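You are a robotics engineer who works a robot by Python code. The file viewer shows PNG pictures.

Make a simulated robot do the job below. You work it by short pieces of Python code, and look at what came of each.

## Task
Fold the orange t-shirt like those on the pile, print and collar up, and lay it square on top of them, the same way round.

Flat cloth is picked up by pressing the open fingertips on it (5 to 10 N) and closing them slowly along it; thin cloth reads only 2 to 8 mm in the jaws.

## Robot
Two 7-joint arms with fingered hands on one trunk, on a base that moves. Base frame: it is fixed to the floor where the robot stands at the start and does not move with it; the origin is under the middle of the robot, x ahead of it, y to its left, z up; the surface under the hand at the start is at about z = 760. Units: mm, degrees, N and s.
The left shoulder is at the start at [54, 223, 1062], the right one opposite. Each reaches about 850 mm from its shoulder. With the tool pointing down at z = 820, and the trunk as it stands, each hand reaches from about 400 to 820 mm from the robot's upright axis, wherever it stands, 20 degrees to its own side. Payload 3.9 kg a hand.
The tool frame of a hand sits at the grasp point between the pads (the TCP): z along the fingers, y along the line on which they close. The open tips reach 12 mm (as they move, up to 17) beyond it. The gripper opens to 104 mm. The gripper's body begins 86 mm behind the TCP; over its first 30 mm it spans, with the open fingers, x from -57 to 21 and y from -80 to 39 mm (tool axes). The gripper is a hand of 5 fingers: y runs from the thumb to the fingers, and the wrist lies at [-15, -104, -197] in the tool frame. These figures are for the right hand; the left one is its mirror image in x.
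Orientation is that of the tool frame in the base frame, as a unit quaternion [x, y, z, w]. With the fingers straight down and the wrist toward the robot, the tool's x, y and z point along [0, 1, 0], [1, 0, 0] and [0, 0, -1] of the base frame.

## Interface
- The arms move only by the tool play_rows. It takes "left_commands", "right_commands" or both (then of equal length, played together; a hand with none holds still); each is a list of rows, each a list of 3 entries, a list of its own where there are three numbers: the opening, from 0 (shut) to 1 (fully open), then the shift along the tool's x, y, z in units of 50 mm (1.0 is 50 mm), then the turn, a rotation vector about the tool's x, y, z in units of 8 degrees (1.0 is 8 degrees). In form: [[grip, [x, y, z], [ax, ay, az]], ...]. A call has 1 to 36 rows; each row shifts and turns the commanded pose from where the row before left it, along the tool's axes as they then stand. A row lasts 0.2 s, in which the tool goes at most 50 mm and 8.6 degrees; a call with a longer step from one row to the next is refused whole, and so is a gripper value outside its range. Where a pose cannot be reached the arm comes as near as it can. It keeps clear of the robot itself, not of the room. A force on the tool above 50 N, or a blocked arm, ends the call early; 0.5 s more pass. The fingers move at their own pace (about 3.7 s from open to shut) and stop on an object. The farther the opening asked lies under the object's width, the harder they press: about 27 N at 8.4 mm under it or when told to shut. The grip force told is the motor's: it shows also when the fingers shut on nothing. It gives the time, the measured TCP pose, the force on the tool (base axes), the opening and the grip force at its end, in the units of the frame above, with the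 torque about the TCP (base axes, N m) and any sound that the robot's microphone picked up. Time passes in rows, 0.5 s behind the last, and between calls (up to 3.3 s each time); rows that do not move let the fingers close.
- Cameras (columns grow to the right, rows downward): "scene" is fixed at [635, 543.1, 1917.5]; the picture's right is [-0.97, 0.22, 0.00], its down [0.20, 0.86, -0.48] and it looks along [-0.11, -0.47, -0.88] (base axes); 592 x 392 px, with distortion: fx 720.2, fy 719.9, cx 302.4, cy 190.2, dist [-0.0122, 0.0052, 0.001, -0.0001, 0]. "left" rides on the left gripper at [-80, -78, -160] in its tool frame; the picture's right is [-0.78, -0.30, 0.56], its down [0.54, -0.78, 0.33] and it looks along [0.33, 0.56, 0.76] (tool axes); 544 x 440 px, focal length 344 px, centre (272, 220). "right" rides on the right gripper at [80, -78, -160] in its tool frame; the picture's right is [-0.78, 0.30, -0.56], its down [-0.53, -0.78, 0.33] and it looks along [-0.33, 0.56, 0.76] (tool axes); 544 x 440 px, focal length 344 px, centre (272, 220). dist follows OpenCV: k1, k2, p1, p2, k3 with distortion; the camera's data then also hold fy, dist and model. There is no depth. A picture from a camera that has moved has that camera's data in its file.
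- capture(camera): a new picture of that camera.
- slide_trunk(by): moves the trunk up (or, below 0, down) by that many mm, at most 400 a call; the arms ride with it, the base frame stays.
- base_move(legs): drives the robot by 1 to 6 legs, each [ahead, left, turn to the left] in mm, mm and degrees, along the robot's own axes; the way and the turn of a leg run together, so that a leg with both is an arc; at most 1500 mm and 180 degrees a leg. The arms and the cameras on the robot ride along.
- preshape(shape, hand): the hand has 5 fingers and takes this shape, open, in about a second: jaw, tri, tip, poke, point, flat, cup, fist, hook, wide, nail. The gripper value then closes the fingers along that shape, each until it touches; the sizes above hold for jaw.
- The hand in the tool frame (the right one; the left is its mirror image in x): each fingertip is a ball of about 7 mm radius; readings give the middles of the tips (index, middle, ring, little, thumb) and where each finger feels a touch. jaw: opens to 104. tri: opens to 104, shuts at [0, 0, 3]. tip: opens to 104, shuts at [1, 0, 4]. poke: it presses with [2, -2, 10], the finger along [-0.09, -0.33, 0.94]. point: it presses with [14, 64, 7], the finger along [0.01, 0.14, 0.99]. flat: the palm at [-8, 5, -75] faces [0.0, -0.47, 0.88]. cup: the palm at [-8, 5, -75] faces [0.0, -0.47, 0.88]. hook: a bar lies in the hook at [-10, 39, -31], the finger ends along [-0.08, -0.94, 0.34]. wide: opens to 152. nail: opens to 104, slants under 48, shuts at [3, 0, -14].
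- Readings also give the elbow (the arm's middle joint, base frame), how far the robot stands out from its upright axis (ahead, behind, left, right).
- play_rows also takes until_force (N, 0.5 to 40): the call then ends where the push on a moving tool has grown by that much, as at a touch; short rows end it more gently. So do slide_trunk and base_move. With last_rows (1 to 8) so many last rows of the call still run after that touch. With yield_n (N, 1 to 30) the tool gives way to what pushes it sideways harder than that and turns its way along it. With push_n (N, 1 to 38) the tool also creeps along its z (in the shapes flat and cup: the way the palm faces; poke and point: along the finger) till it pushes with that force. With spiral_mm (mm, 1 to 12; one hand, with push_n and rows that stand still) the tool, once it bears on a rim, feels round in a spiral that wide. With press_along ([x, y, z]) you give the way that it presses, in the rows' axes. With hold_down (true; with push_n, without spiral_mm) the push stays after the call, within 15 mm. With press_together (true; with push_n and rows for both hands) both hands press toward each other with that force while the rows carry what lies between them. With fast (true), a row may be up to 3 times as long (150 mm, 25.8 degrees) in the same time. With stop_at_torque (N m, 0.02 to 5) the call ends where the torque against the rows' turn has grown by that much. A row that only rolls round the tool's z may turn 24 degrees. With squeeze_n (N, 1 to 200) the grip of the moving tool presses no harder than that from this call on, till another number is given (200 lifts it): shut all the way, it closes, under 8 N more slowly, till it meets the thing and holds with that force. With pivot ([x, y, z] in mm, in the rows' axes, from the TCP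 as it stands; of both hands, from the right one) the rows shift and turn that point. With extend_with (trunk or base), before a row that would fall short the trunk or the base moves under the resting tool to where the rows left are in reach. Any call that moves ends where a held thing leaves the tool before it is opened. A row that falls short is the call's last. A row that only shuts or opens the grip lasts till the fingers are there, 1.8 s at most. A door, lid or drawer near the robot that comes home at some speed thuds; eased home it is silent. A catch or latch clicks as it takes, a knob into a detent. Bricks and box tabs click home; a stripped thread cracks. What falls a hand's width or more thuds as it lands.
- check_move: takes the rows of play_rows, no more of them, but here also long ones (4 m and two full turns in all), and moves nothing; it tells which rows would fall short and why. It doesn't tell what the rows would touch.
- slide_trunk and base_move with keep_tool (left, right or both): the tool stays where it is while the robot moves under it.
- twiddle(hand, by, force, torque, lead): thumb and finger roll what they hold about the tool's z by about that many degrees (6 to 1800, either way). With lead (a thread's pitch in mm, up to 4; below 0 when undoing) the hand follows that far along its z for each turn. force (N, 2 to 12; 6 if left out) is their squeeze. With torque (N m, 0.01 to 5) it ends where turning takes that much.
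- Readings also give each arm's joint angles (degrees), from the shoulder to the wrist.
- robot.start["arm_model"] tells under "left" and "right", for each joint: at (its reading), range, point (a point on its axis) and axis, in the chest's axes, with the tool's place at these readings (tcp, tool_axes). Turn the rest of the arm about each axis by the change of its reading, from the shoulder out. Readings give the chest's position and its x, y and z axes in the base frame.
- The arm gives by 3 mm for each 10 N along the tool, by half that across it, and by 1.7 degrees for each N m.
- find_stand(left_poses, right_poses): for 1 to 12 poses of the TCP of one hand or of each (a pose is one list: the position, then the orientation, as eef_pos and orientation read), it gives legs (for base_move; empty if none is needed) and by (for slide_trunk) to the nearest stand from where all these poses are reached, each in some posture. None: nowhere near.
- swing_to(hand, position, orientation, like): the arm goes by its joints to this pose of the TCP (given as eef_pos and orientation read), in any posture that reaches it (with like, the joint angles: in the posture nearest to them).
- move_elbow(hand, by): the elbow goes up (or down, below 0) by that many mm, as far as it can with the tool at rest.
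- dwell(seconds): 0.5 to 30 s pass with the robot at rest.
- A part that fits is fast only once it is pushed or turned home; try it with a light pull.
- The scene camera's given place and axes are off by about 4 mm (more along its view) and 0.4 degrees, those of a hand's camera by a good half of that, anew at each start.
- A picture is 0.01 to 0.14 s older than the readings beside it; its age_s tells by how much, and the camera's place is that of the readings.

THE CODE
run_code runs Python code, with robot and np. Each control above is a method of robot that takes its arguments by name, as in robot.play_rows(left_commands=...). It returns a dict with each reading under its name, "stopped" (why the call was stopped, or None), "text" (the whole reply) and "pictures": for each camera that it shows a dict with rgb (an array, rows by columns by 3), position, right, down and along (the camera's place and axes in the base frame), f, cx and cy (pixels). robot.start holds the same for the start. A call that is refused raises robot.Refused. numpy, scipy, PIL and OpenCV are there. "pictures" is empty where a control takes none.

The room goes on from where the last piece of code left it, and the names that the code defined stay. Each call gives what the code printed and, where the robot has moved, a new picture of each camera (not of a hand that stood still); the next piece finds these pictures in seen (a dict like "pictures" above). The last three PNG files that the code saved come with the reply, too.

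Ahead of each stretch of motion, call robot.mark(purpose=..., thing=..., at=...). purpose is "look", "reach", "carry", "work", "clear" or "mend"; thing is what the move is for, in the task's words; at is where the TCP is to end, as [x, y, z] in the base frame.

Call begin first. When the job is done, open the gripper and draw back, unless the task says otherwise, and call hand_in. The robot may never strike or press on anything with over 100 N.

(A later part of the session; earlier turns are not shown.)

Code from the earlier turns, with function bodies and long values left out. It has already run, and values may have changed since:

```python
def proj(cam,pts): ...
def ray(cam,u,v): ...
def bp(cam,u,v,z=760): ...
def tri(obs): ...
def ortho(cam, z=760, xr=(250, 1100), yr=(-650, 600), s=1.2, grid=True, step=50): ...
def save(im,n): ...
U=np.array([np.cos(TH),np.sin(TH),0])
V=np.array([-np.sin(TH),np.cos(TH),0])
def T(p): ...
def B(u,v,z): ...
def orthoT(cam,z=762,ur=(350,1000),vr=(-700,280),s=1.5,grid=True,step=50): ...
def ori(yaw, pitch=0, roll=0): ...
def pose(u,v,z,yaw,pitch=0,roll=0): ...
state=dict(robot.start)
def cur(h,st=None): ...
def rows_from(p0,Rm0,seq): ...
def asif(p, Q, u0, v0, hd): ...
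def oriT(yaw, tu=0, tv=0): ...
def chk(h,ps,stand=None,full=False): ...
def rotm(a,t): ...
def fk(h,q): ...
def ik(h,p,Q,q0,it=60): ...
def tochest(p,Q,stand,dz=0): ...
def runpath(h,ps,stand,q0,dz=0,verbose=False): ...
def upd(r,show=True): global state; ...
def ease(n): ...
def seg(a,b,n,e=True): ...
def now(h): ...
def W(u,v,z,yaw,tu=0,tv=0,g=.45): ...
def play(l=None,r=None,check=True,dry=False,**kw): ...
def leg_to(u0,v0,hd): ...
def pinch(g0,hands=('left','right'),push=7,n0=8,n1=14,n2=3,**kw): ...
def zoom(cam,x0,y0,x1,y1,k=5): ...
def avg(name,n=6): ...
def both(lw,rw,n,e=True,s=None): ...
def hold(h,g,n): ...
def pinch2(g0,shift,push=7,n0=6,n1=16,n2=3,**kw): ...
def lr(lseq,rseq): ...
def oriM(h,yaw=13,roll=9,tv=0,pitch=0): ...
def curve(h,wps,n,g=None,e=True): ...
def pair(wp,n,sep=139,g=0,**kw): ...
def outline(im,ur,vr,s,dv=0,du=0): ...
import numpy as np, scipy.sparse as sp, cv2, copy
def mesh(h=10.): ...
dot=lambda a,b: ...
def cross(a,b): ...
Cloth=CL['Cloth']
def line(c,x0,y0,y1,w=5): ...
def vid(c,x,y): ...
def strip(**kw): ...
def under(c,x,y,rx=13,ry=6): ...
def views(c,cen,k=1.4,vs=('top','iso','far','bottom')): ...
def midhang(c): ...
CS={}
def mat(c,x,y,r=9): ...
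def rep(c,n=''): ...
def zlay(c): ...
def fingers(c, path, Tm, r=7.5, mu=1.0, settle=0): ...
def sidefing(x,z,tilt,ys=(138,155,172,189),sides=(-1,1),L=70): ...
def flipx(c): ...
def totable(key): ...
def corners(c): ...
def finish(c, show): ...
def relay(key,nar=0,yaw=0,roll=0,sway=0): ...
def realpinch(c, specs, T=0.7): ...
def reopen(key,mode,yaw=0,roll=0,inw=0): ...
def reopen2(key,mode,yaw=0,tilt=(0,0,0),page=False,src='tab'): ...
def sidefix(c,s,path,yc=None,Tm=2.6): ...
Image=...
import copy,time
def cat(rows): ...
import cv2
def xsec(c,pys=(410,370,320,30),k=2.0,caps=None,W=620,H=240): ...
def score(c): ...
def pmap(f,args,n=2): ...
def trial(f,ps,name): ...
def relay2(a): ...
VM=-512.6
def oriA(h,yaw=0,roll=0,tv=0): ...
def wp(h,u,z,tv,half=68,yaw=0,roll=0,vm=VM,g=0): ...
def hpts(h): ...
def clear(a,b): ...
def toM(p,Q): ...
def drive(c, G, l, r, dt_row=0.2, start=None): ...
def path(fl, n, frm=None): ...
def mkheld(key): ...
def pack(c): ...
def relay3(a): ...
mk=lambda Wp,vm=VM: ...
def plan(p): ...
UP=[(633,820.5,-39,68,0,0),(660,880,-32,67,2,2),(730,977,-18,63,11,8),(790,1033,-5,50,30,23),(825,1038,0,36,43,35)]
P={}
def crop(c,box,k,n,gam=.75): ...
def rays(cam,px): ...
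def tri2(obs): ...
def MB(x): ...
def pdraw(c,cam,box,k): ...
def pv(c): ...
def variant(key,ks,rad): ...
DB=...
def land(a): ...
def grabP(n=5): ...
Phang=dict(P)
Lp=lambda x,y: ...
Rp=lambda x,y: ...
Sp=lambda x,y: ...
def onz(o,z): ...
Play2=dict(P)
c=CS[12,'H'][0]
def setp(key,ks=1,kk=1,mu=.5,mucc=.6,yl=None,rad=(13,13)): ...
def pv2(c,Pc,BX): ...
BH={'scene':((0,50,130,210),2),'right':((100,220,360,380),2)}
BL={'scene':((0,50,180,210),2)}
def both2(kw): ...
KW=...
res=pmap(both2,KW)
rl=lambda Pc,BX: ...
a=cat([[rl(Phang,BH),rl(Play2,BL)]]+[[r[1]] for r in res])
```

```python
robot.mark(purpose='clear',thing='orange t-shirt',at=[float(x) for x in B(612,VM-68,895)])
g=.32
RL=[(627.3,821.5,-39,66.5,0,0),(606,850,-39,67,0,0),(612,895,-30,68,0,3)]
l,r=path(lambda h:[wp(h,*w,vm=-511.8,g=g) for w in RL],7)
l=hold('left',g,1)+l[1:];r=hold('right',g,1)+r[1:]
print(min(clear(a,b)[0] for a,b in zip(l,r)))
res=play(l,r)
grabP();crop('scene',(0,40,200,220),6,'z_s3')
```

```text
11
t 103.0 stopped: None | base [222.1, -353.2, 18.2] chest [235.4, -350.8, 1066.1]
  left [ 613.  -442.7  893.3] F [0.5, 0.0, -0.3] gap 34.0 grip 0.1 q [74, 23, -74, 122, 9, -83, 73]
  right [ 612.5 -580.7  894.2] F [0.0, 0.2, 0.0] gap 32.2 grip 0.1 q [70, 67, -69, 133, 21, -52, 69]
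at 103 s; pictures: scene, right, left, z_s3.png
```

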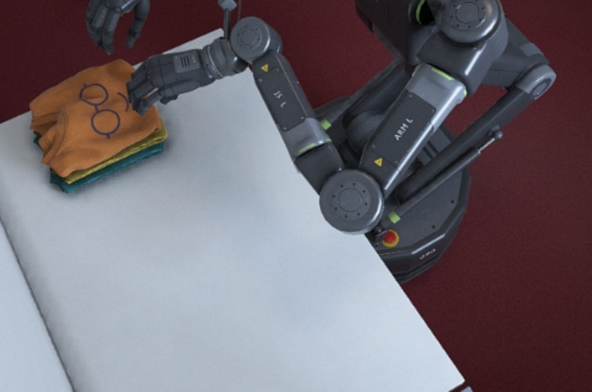

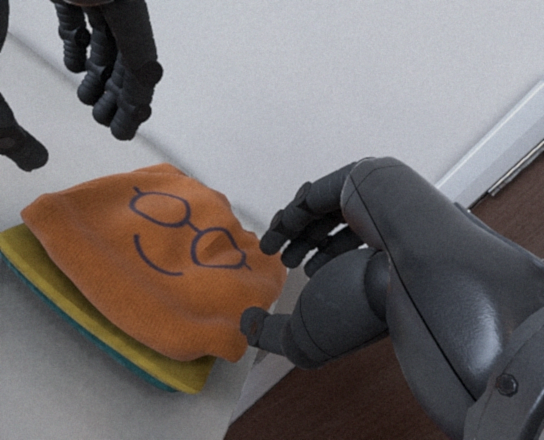

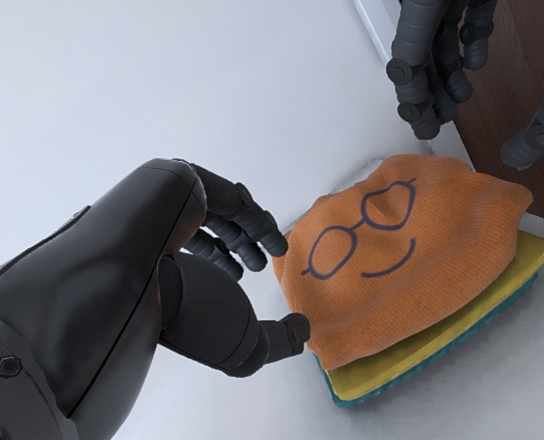

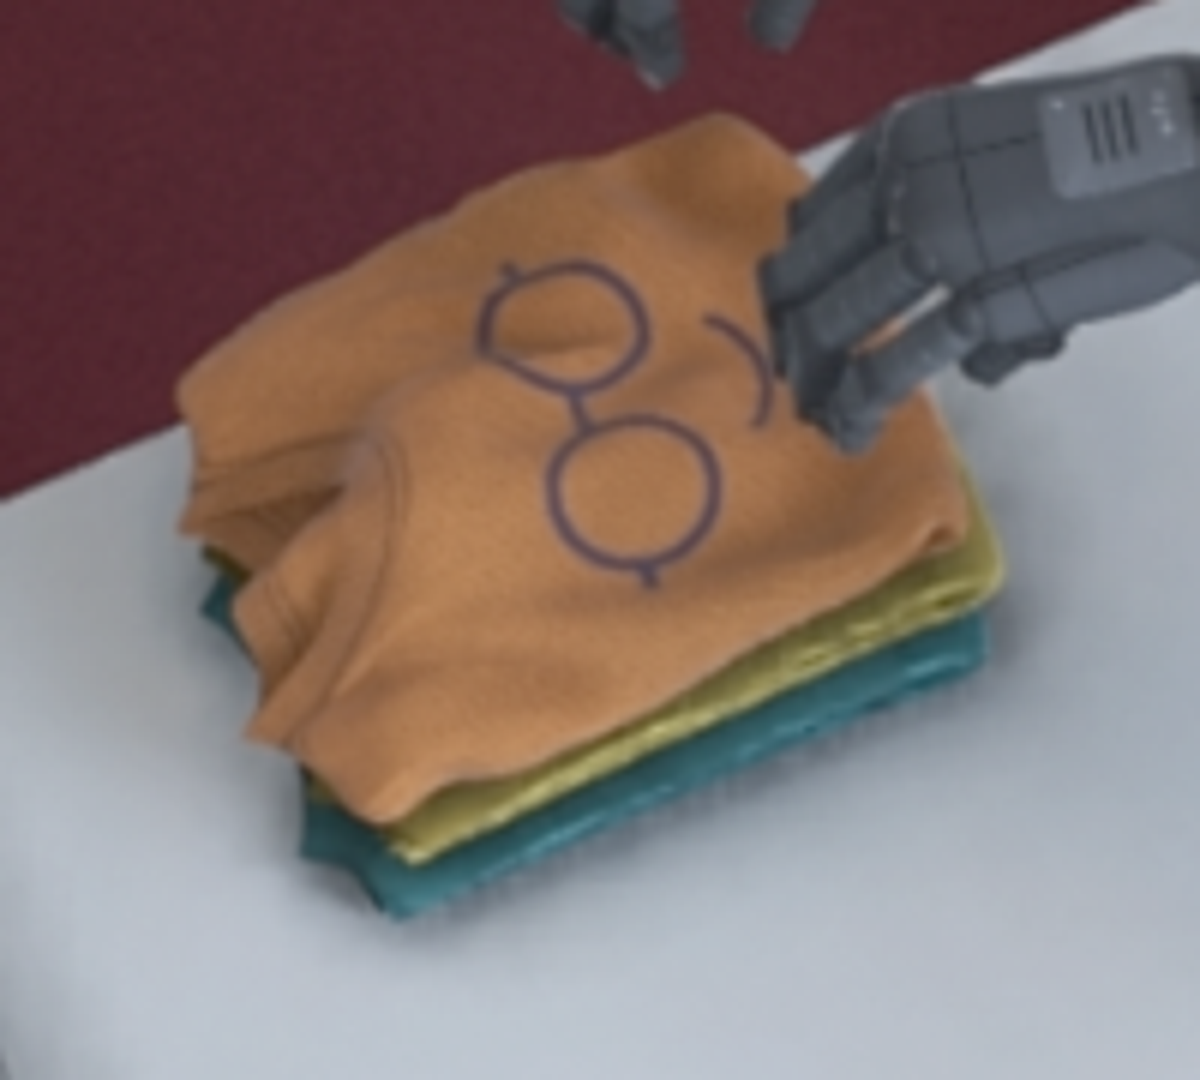

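```python
Prel=dict(P)
crop('left',(260,130,544,420),4,'z_l3');crop('right',(0,130,300,420),4,'z_r3')
for c in P:print(c,T(P[c]['position']).round())
def warp(cam,Ug,Vg,Z):
    X=B(0,0,0)+Ug[...,None]*U+Vg[...,None]*V+np.broadcast_to(Z,Ug.shape)[...,None]*np.array([0,0,1.])-np.array(cam['position'])
    z=X@np.array(cam['along']);mx=X@np.array(cam['right'])/z*cam['f']+cam['cx'];my=X@np.array(cam['down'])/z*cam['f']+cam['cy']
    return cv2.remap(cam['rgb'],mx.astype(np.float32),my.astype(np.float32),cv2.INTER_CUBIC)
def ortho3(z,name,k=2):
    Ug,Vg=np.meshgrid(np.arange(880,570,-1/k),np.arange(-385,-645,-1/k),indexing='ij');out=[]
    for c in('left','right','scene'):
        im=warp(P[c],Ug+(3 if c=='scene' else 0),Vg-(7 if c=='scene' else 0),z).copy()
        cv2.rectangle(im,(int((422-385)*k),int((880-828)*k)),(int((601-385)*k),int((880-609)*k)),(0,0,255),1);out.append(im)
    return np.hstack(out)
Image.fromarray(np.vstack([ortho3(830,'',1.8),ortho3(793,'',1.8)])).save('o3.png')
```

```text
scene [ 771.  322. 1918.]
left [ 451. -470.  998.]
right [ 450. -554.  999.]
at 103 s; pictures: z_l3.png, z_r3.png, o3.png
```

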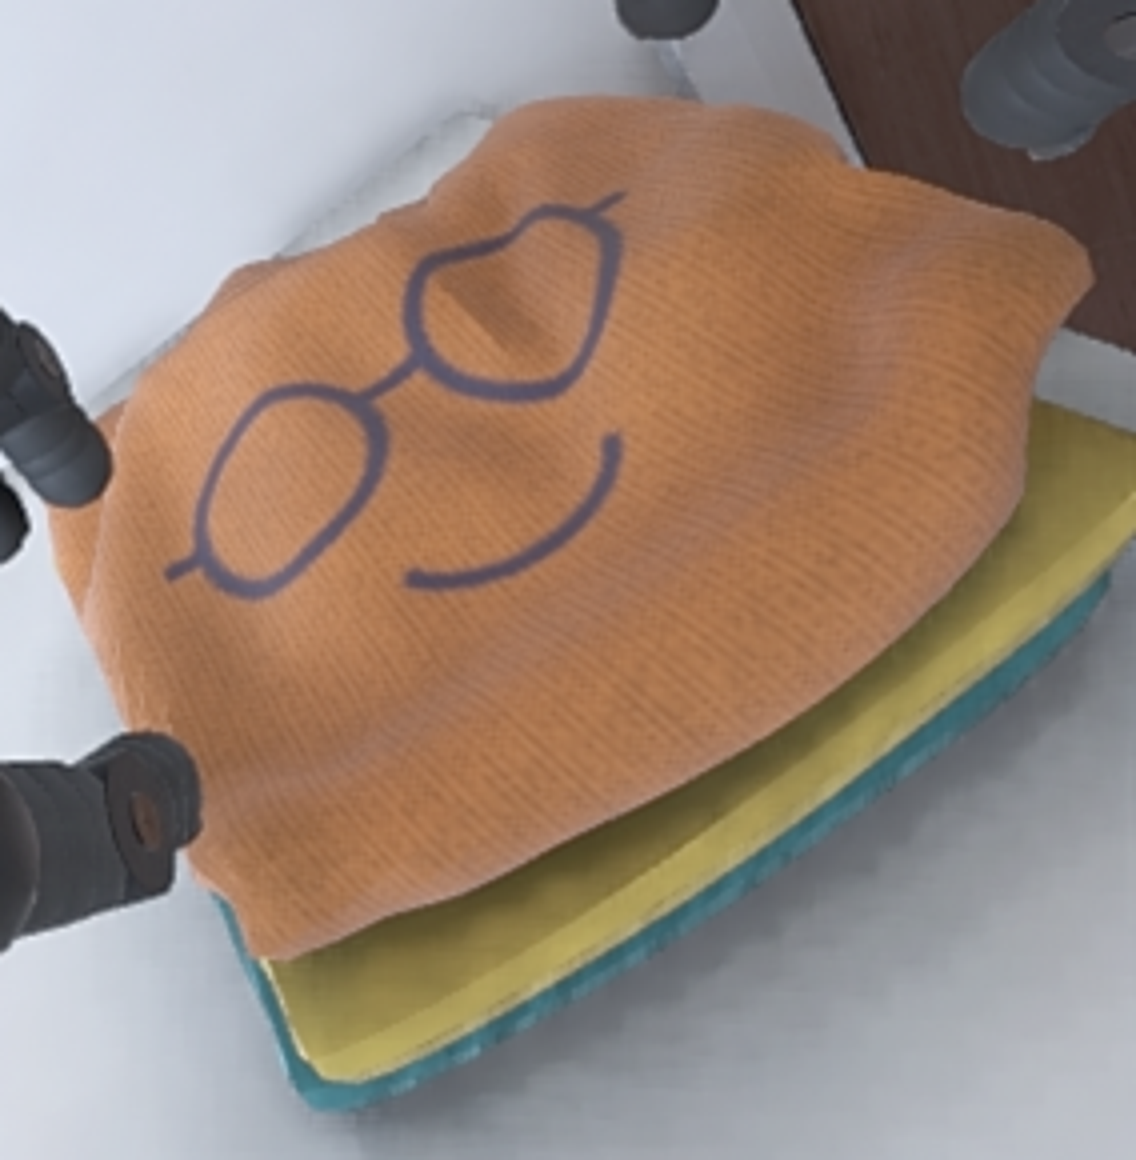

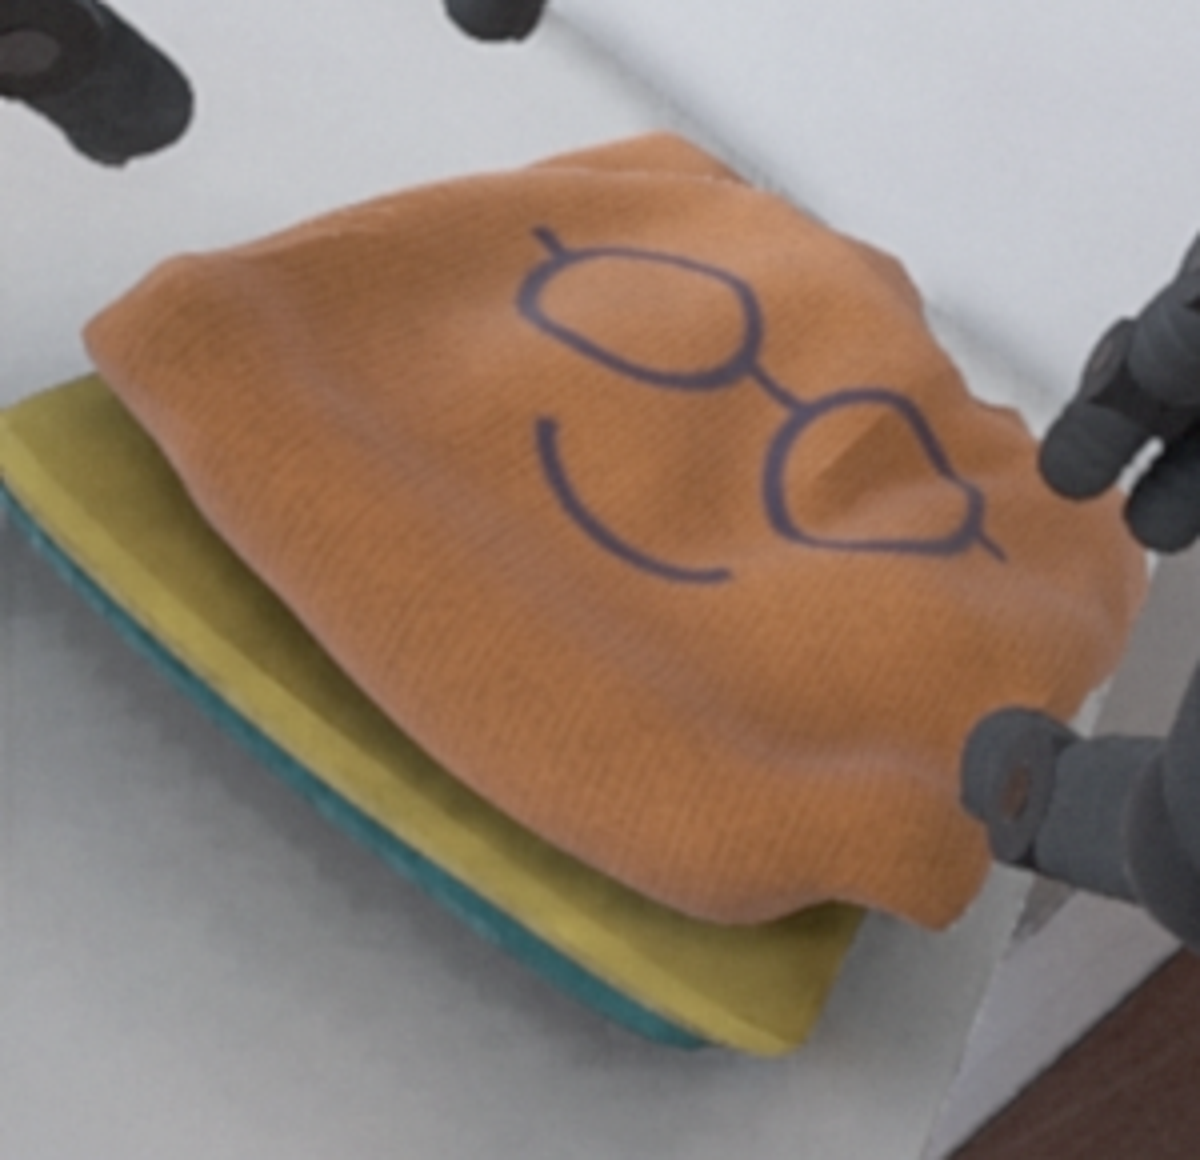

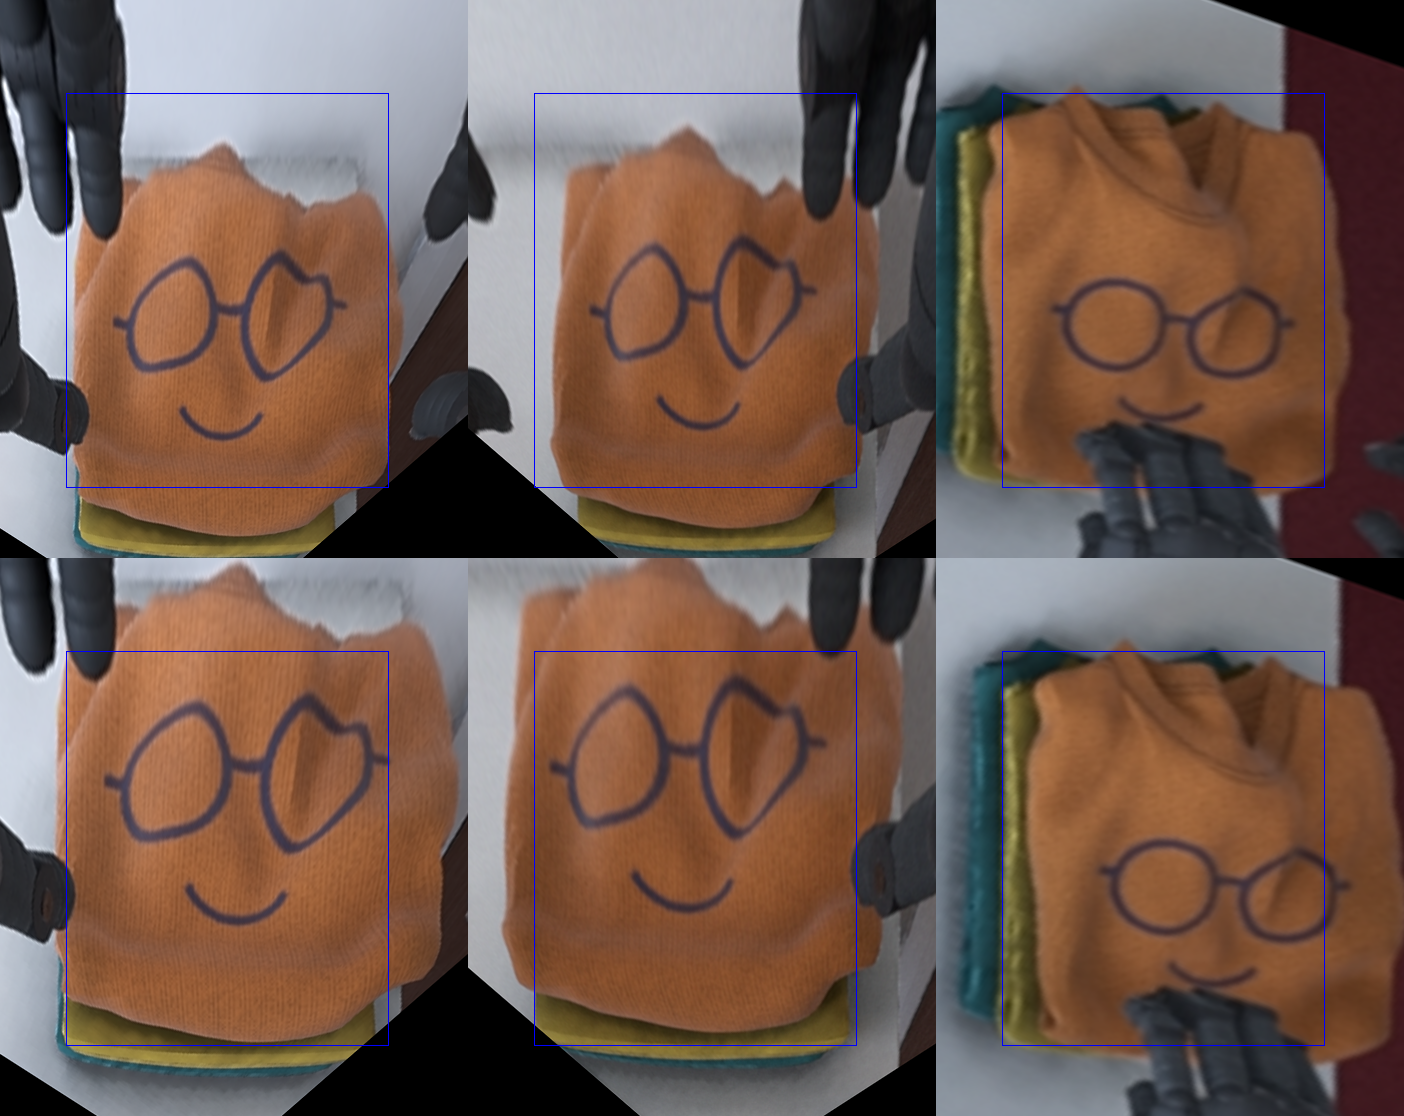

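```python
tipl={}
for h in('left','right'):
    p,Q=cur(h);tipl[h]=(np.array(state[h+'_fingertips'],float)-p)@Q;print(h,tipl[h].round())
def wq(h,u,v,z,tv,yaw=-17,roll=0,g=.32): return (u,v,z,oriA(h,yaw,roll,tv),g)
def tips(h,w): return np.array([T(B(*w[:3])+w[3]@t) for t in tipl[h]]).round()
SM={'left':[(690,-458,893,-15,-10,2),(750,-479,874,-3),(752,-479,852,0),(753,-474,838,0),(753,-468,831,0)],
    'right':[(692,-573,893,-15,-10,2),(758,-565,872,-3),(760,-565,848,0),(761,-570,834,0),(761,-582,831,0)]}
for h in SM:
    for j in(2,4):print(h,j,tips(h,wq(h,*SM[h][j])).tolist())
l,r=both([wq('left',*w) for w in SM['left'][:3]],[wq('right',*w) for w in SM['right'][:3]],9)
def frm(h,ws): return [wq(h,*w) for w in ws]
l2,r2=path(lambda h:frm(h,SM[h][2:]),6)
l+=l2[1:];r+=r2[1:]
print(lr(l,r),min(clear(a,b)[0] for a,b in zip(l,r)))
rw=rows_from(*cur('left'),l);print(max(np.linalg.norm(x[1]) for x in rw),max(np.linalg.norm(x[2]) for x in rw))
```

```text
left [[  319. -1060.   395.]
 [  318. -1045.   404.]
 [  320. -1033.   416.]
 [  322. -1026.   433.]
 [  270. -1057.   402.]]
right [[ 693. -812.  612.]
 [ 704. -823.  606.]
 [ 713. -837.  603.]
 [ 722. -854.  609.]
 [ 658. -838.  595.]]
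left 2 [[-39.0, 271.0, 412.0], [-27.0, 261.0, 403.0], [-17.0, 255.0, 391.0], [-12.0, 251.0, 374.0], [-62.0, 226.0, 413.0]]
left 4 [[-38.0, 282.0, 391.0], [-26.0, 272.0, 382.0], [-16.0, 266.0, 370.0], [-11.0, 262.0, 353.0], [-61.0, 237.0, 392.0]]
right 2 [[-333.0, -296.0, 352.0], [-347.0, -292.0, 359.0], [-364.0, -292.0, 364.0], [-383.0, -292.0, 360.0], [-337.0, -341.0, 363.0]]
right 4 [[-332.0, -313.0, 335.0], [-346.0, -309.0, 342.0], [-363.0, -309.0, 347.0], [-382.0, -309.0, 343.0], [-336.0, -358.0, 346.0]]
every row is in reach 19
0.5428228244285249 0.6285316020379
at 103 s; pictures: scene
```

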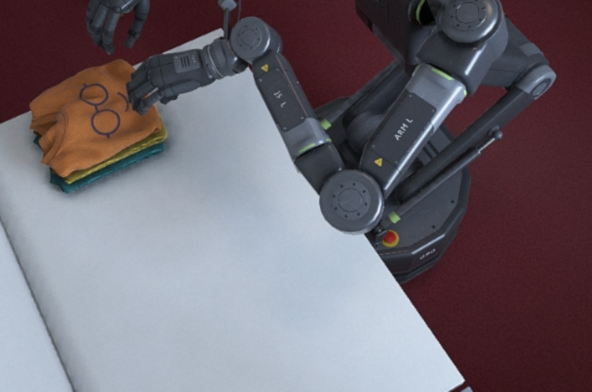

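```python
for h in('left','right'):
    tipl[h]=np.array(state[h+'_fingertips'],float);print(h,tipl[h].tolist())
for h in SM:
    for j in(2,4):print(h,j,tips(h,wq(h,*SM[h][j])).tolist())
Lp=lambda x,y:('left',(260+x/4-.5,130+y/4-.5));Rp=lambda x,y:('right',(x/4-.5,130+y/4-.5))
for n,o in dict(bridge=[Lp(390,378),Rp(775,388),Sp(580,408)],ltemple=[Lp(168,577),Rp(538,230),Sp(652,590)],rtemple=[Lp(625,193),Rp(1003,560),Sp(508,263)],rkink=[Lp(432,262),Rp(895,397),Sp(487,352)],smileL=[Lp(408,578),Rp(546,420),Sp(755,428)],smileR=[Lp(612,435),Rp(730,575),Sp(706,318)],Lsh=[Lp(55,490),Rp(665,133),Sp(385,815)],nearL=[Lp(258,958),Rp(84,335),Sp(965,520)],nearR=[Lp(1090,270),Rp(945,928),Sp(722,115)]).items():
    print(n,tri2(o),tri2(o[:2]))
```

```text
left [[-6.2, 23.6, 4.9], [12.0, 22.8, 4.3], [28.0, 24.3, 0.5], [42.2, 25.7, -11.7], [0.3, -25.7, 3.0]]
right [[5.2, 22.8, 3.8], [-10.8, 24.6, 4.4], [-27.8, 24.0, 0.2], [-42.8, 25.9, -12.3], [0.5, -23.6, 3.2]]
left 2 [[769.0, -497.0, 848.0], [777.0, -481.0, 846.0], [787.0, -467.0, 847.0], [796.0, -454.0, 857.0], [730.0, -466.0, 849.0]]
left 4 [[770.0, -486.0, 827.0], [778.0, -470.0, 825.0], [788.0, -456.0, 826.0], [797.0, -443.0, 836.0], [731.0, -455.0, 828.0]]
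right 2 [[777.0, -549.0, 845.0], [786.0, -561.0, 842.0], [794.0, -577.0, 843.0], [805.0, -590.0, 853.0], [739.0, -576.0, 845.0]]
right 4 [[778.0, -566.0, 828.0], [787.0, -578.0, 825.0], [795.0, -594.0, 826.0], [806.0, -607.0, 836.0], [740.0, -593.0, 828.0]]
bridge (array([ 704., -516.,  838.]), [5, 0, 6]) (array([ 714., -514.,  829.]), [2, 2])
ltemple (array([ 710., -452.,  828.]), [5, 0, 5]) (array([ 724., -446.,  817.]), [2, 2])
rtemple (array([ 703., -577.,  839.]), [5, 1, 5]) (array([ 710., -577.,  832.]), [2, 2])
rkink (array([ 720., -539.,  846.]), [6, 3, 8]) (array([ 718., -536.,  844.]), [2, 2])
smileL (array([ 660., -490.,  828.]), [5, 0, 5]) (array([ 669., -487.,  819.]), [2, 2])
smileR (array([ 657., -535.,  829.]), [5, 0, 5]) (array([ 666., -534.,  819.]), [2, 2])
Lsh (array([ 809., -432.,  812.]), [6, 3, 4]) (array([ 809., -430.,  811.]), [5, 5])
nearL (array([ 618., -432.,  821.]), [6, 1, 5]) (array([ 630., -423.,  805.]), [2, 2])
nearR (array([ 621., -603.,  828.]), [6, 1, 7]) (array([ 627., -603.,  819.]), [2, 2])
at 103 s; pictures: none, as the robot has not moved
```

```python
SM['left']=SM['left'][:2]+[(752,-480,858,0),(753,-476,838,0),(753,-468,827,0)]
SM['right']=SM['right'][:2]+[(758,-565,852,0),(759,-568,832,0),(759,-580,827,0)]
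robot.mark(purpose='mend',thing='orange t-shirt',at=[float(x) for x in B(759,-580,827)])
l,r=both(frm('left',SM['left'][:3]),frm('right',SM['right'][:3]),9)
print(min(clear(a,b)[0] for a,b in zip(l,r)))
res=play(l,r)
if res is not None and not res['stopped']:
    l,r=both(frm('left',SM['left'][3:]),frm('right',SM['right'][3:]),8,e=False)
    res=play(l,r,until_force=8)
grabP();crop('scene',(0,40,200,220),6,'z_s4')
```

```text
18
t 105.4 stopped: None | base [222.1, -353.1, 18.2] chest [237.1, -350.2, 1065.9]
  left [ 751.6 -480.8  858.2] F [0.1, -0.2, -0.4] gap 34.0 grip 0.1 q [87, 5, -68, 60, 63, -64, 24]
  right [ 757.6 -564.4  851.1] F [-0.3, 0.2, 0.2] gap 32.2 grip 0.0 q [89, 37, -76, 72, 86, -58, 6]
t 107.6 stopped: None | base [222.1, -353.2, 18.2] chest [237.2, -350.2, 1065.6]
  left [ 753.8 -467.6  827.3] F [0.4, -0.5, 0.9] gap 33.3 grip 0.1 q [84, 7, -70, 60, 63, -61, 23]
  right [ 760.1 -580.3  826.2] F [0.0, 0.1, 0.4] gap 33.7 grip 0.0 q [87, 38, -77, 70, 87, -56, 2]
at 108 s; pictures: scene, right, left, z_s4.png
```

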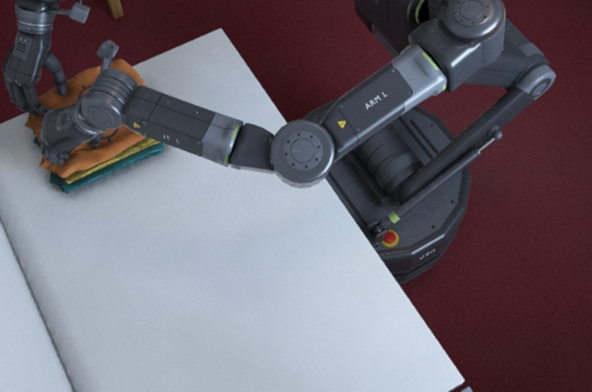

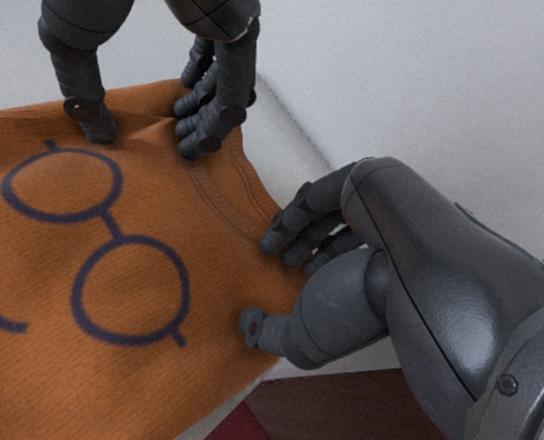

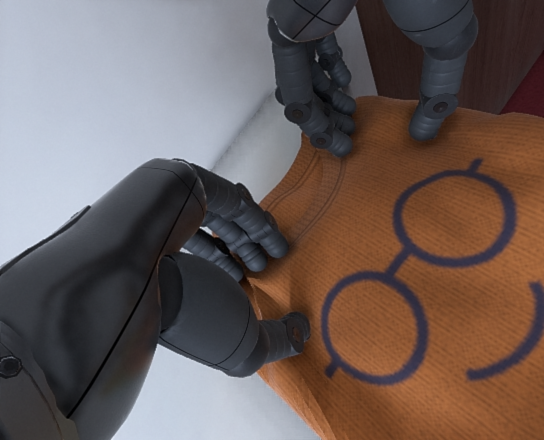

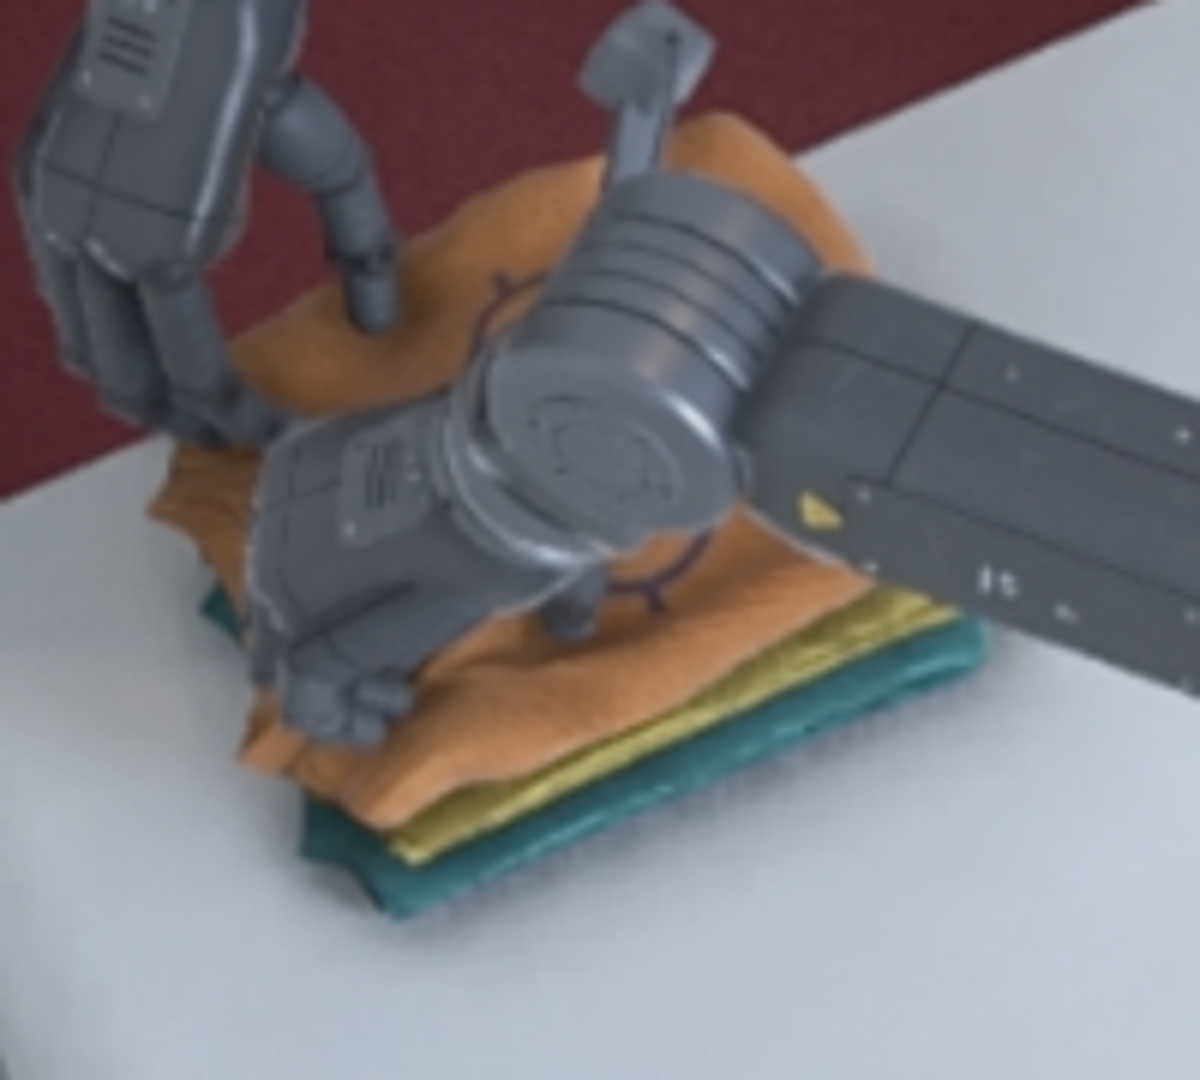

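```python
crop('left',(200,60,544,440),3,'z_l4');crop('right',(0,60,344,440),3,'z_r4')
for c in P:print(c,T(P[c]['position']).round())
Image.fromarray(np.vstack([ortho3(830,'',1.8),ortho3(812,'',1.8)])).save('o4.png')
```

```text
scene [ 771.  322. 1918.]
left [ 660. -475.  998.]
right [ 666. -572.  998.]
at 108 s; pictures: z_l4.png, z_r4.png, o4.png
```

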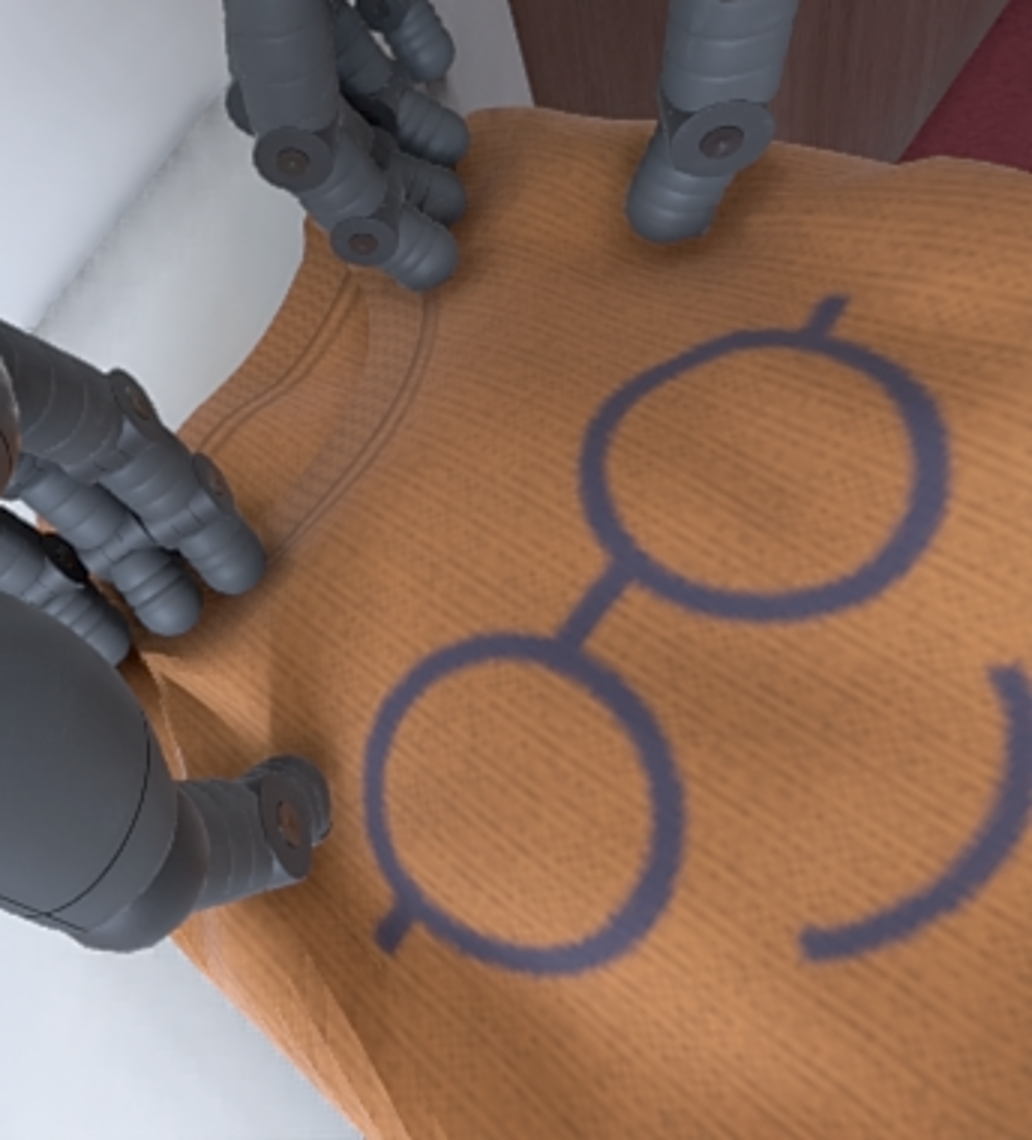

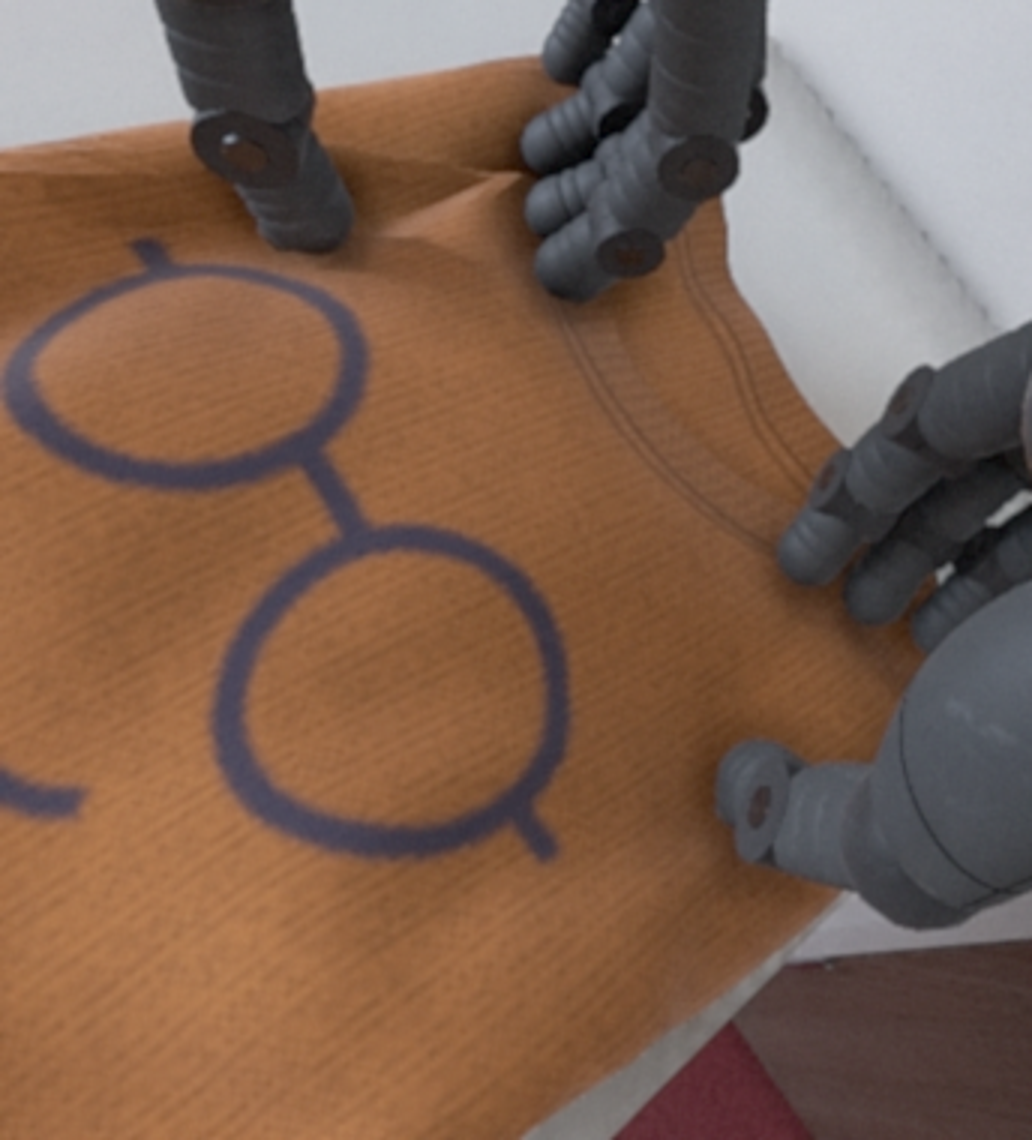

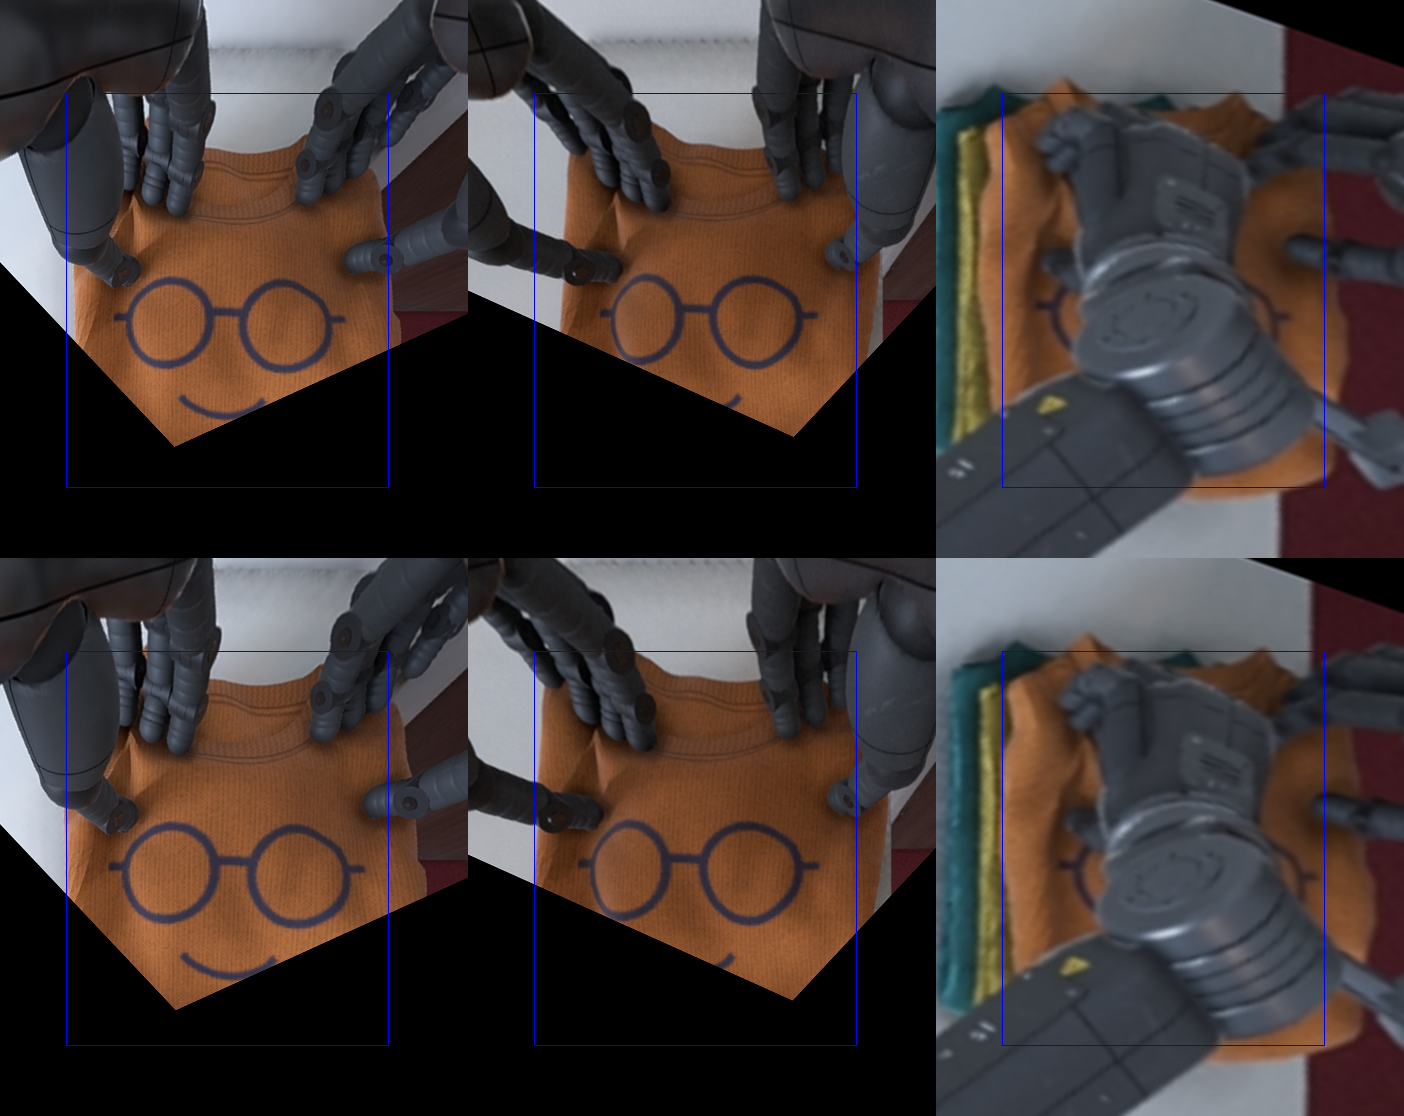

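```python
robot.mark(purpose='clear',thing='orange t-shirt',at=[float(x) for x in B(650,-585,925)])
la,ra=both([wq('left',753,-460,828,0)],[wq('right',760,-581,827,0)],2,e=False)
Lw=[(753,-460,828,0),(750,-455,850,0),(715,-448,895,-8,-12),(650,-440,925,-18,-8)]
Rw=[(760,-581,827,0),(757,-583,850,0),(718,-584,895,-8,-12),(650,-585,925,-18,-8)]
l,r=path(lambda h:frm(h,Lw if h=='left' else Rw),9)
l=la+l[1:];r=ra+r[1:]
print(min(clear(a,b)[0] for a,b in zip(l,r)))
res=play(l,r)
grabP();crop('scene',(0,40,200,220),6,'z_s5')
Image.fromarray(np.vstack([ortho3(830,'',1.8),ortho3(812,'',1.8)])).save('o5.png')
```

```text
48
t 110.6 stopped: None | base [222.1, -353.1, 18.2] chest [235.9, -350.5, 1066.5]
  left [ 649.7 -439.7  925. ] F [0.2, 0.0, -0.3] gap 33.3 grip 0.0 q [85, 23, -70, 109, 37, -77, 60]
  right [ 648.5 -584.2  924.3] F [0.0, 0.3, -0.2] gap 34.0 grip 0.0 q [89, 61, -74, 119, 56, -54, 44]
at 111 s; pictures: scene, right, left, z_s5.png, o5.png
```

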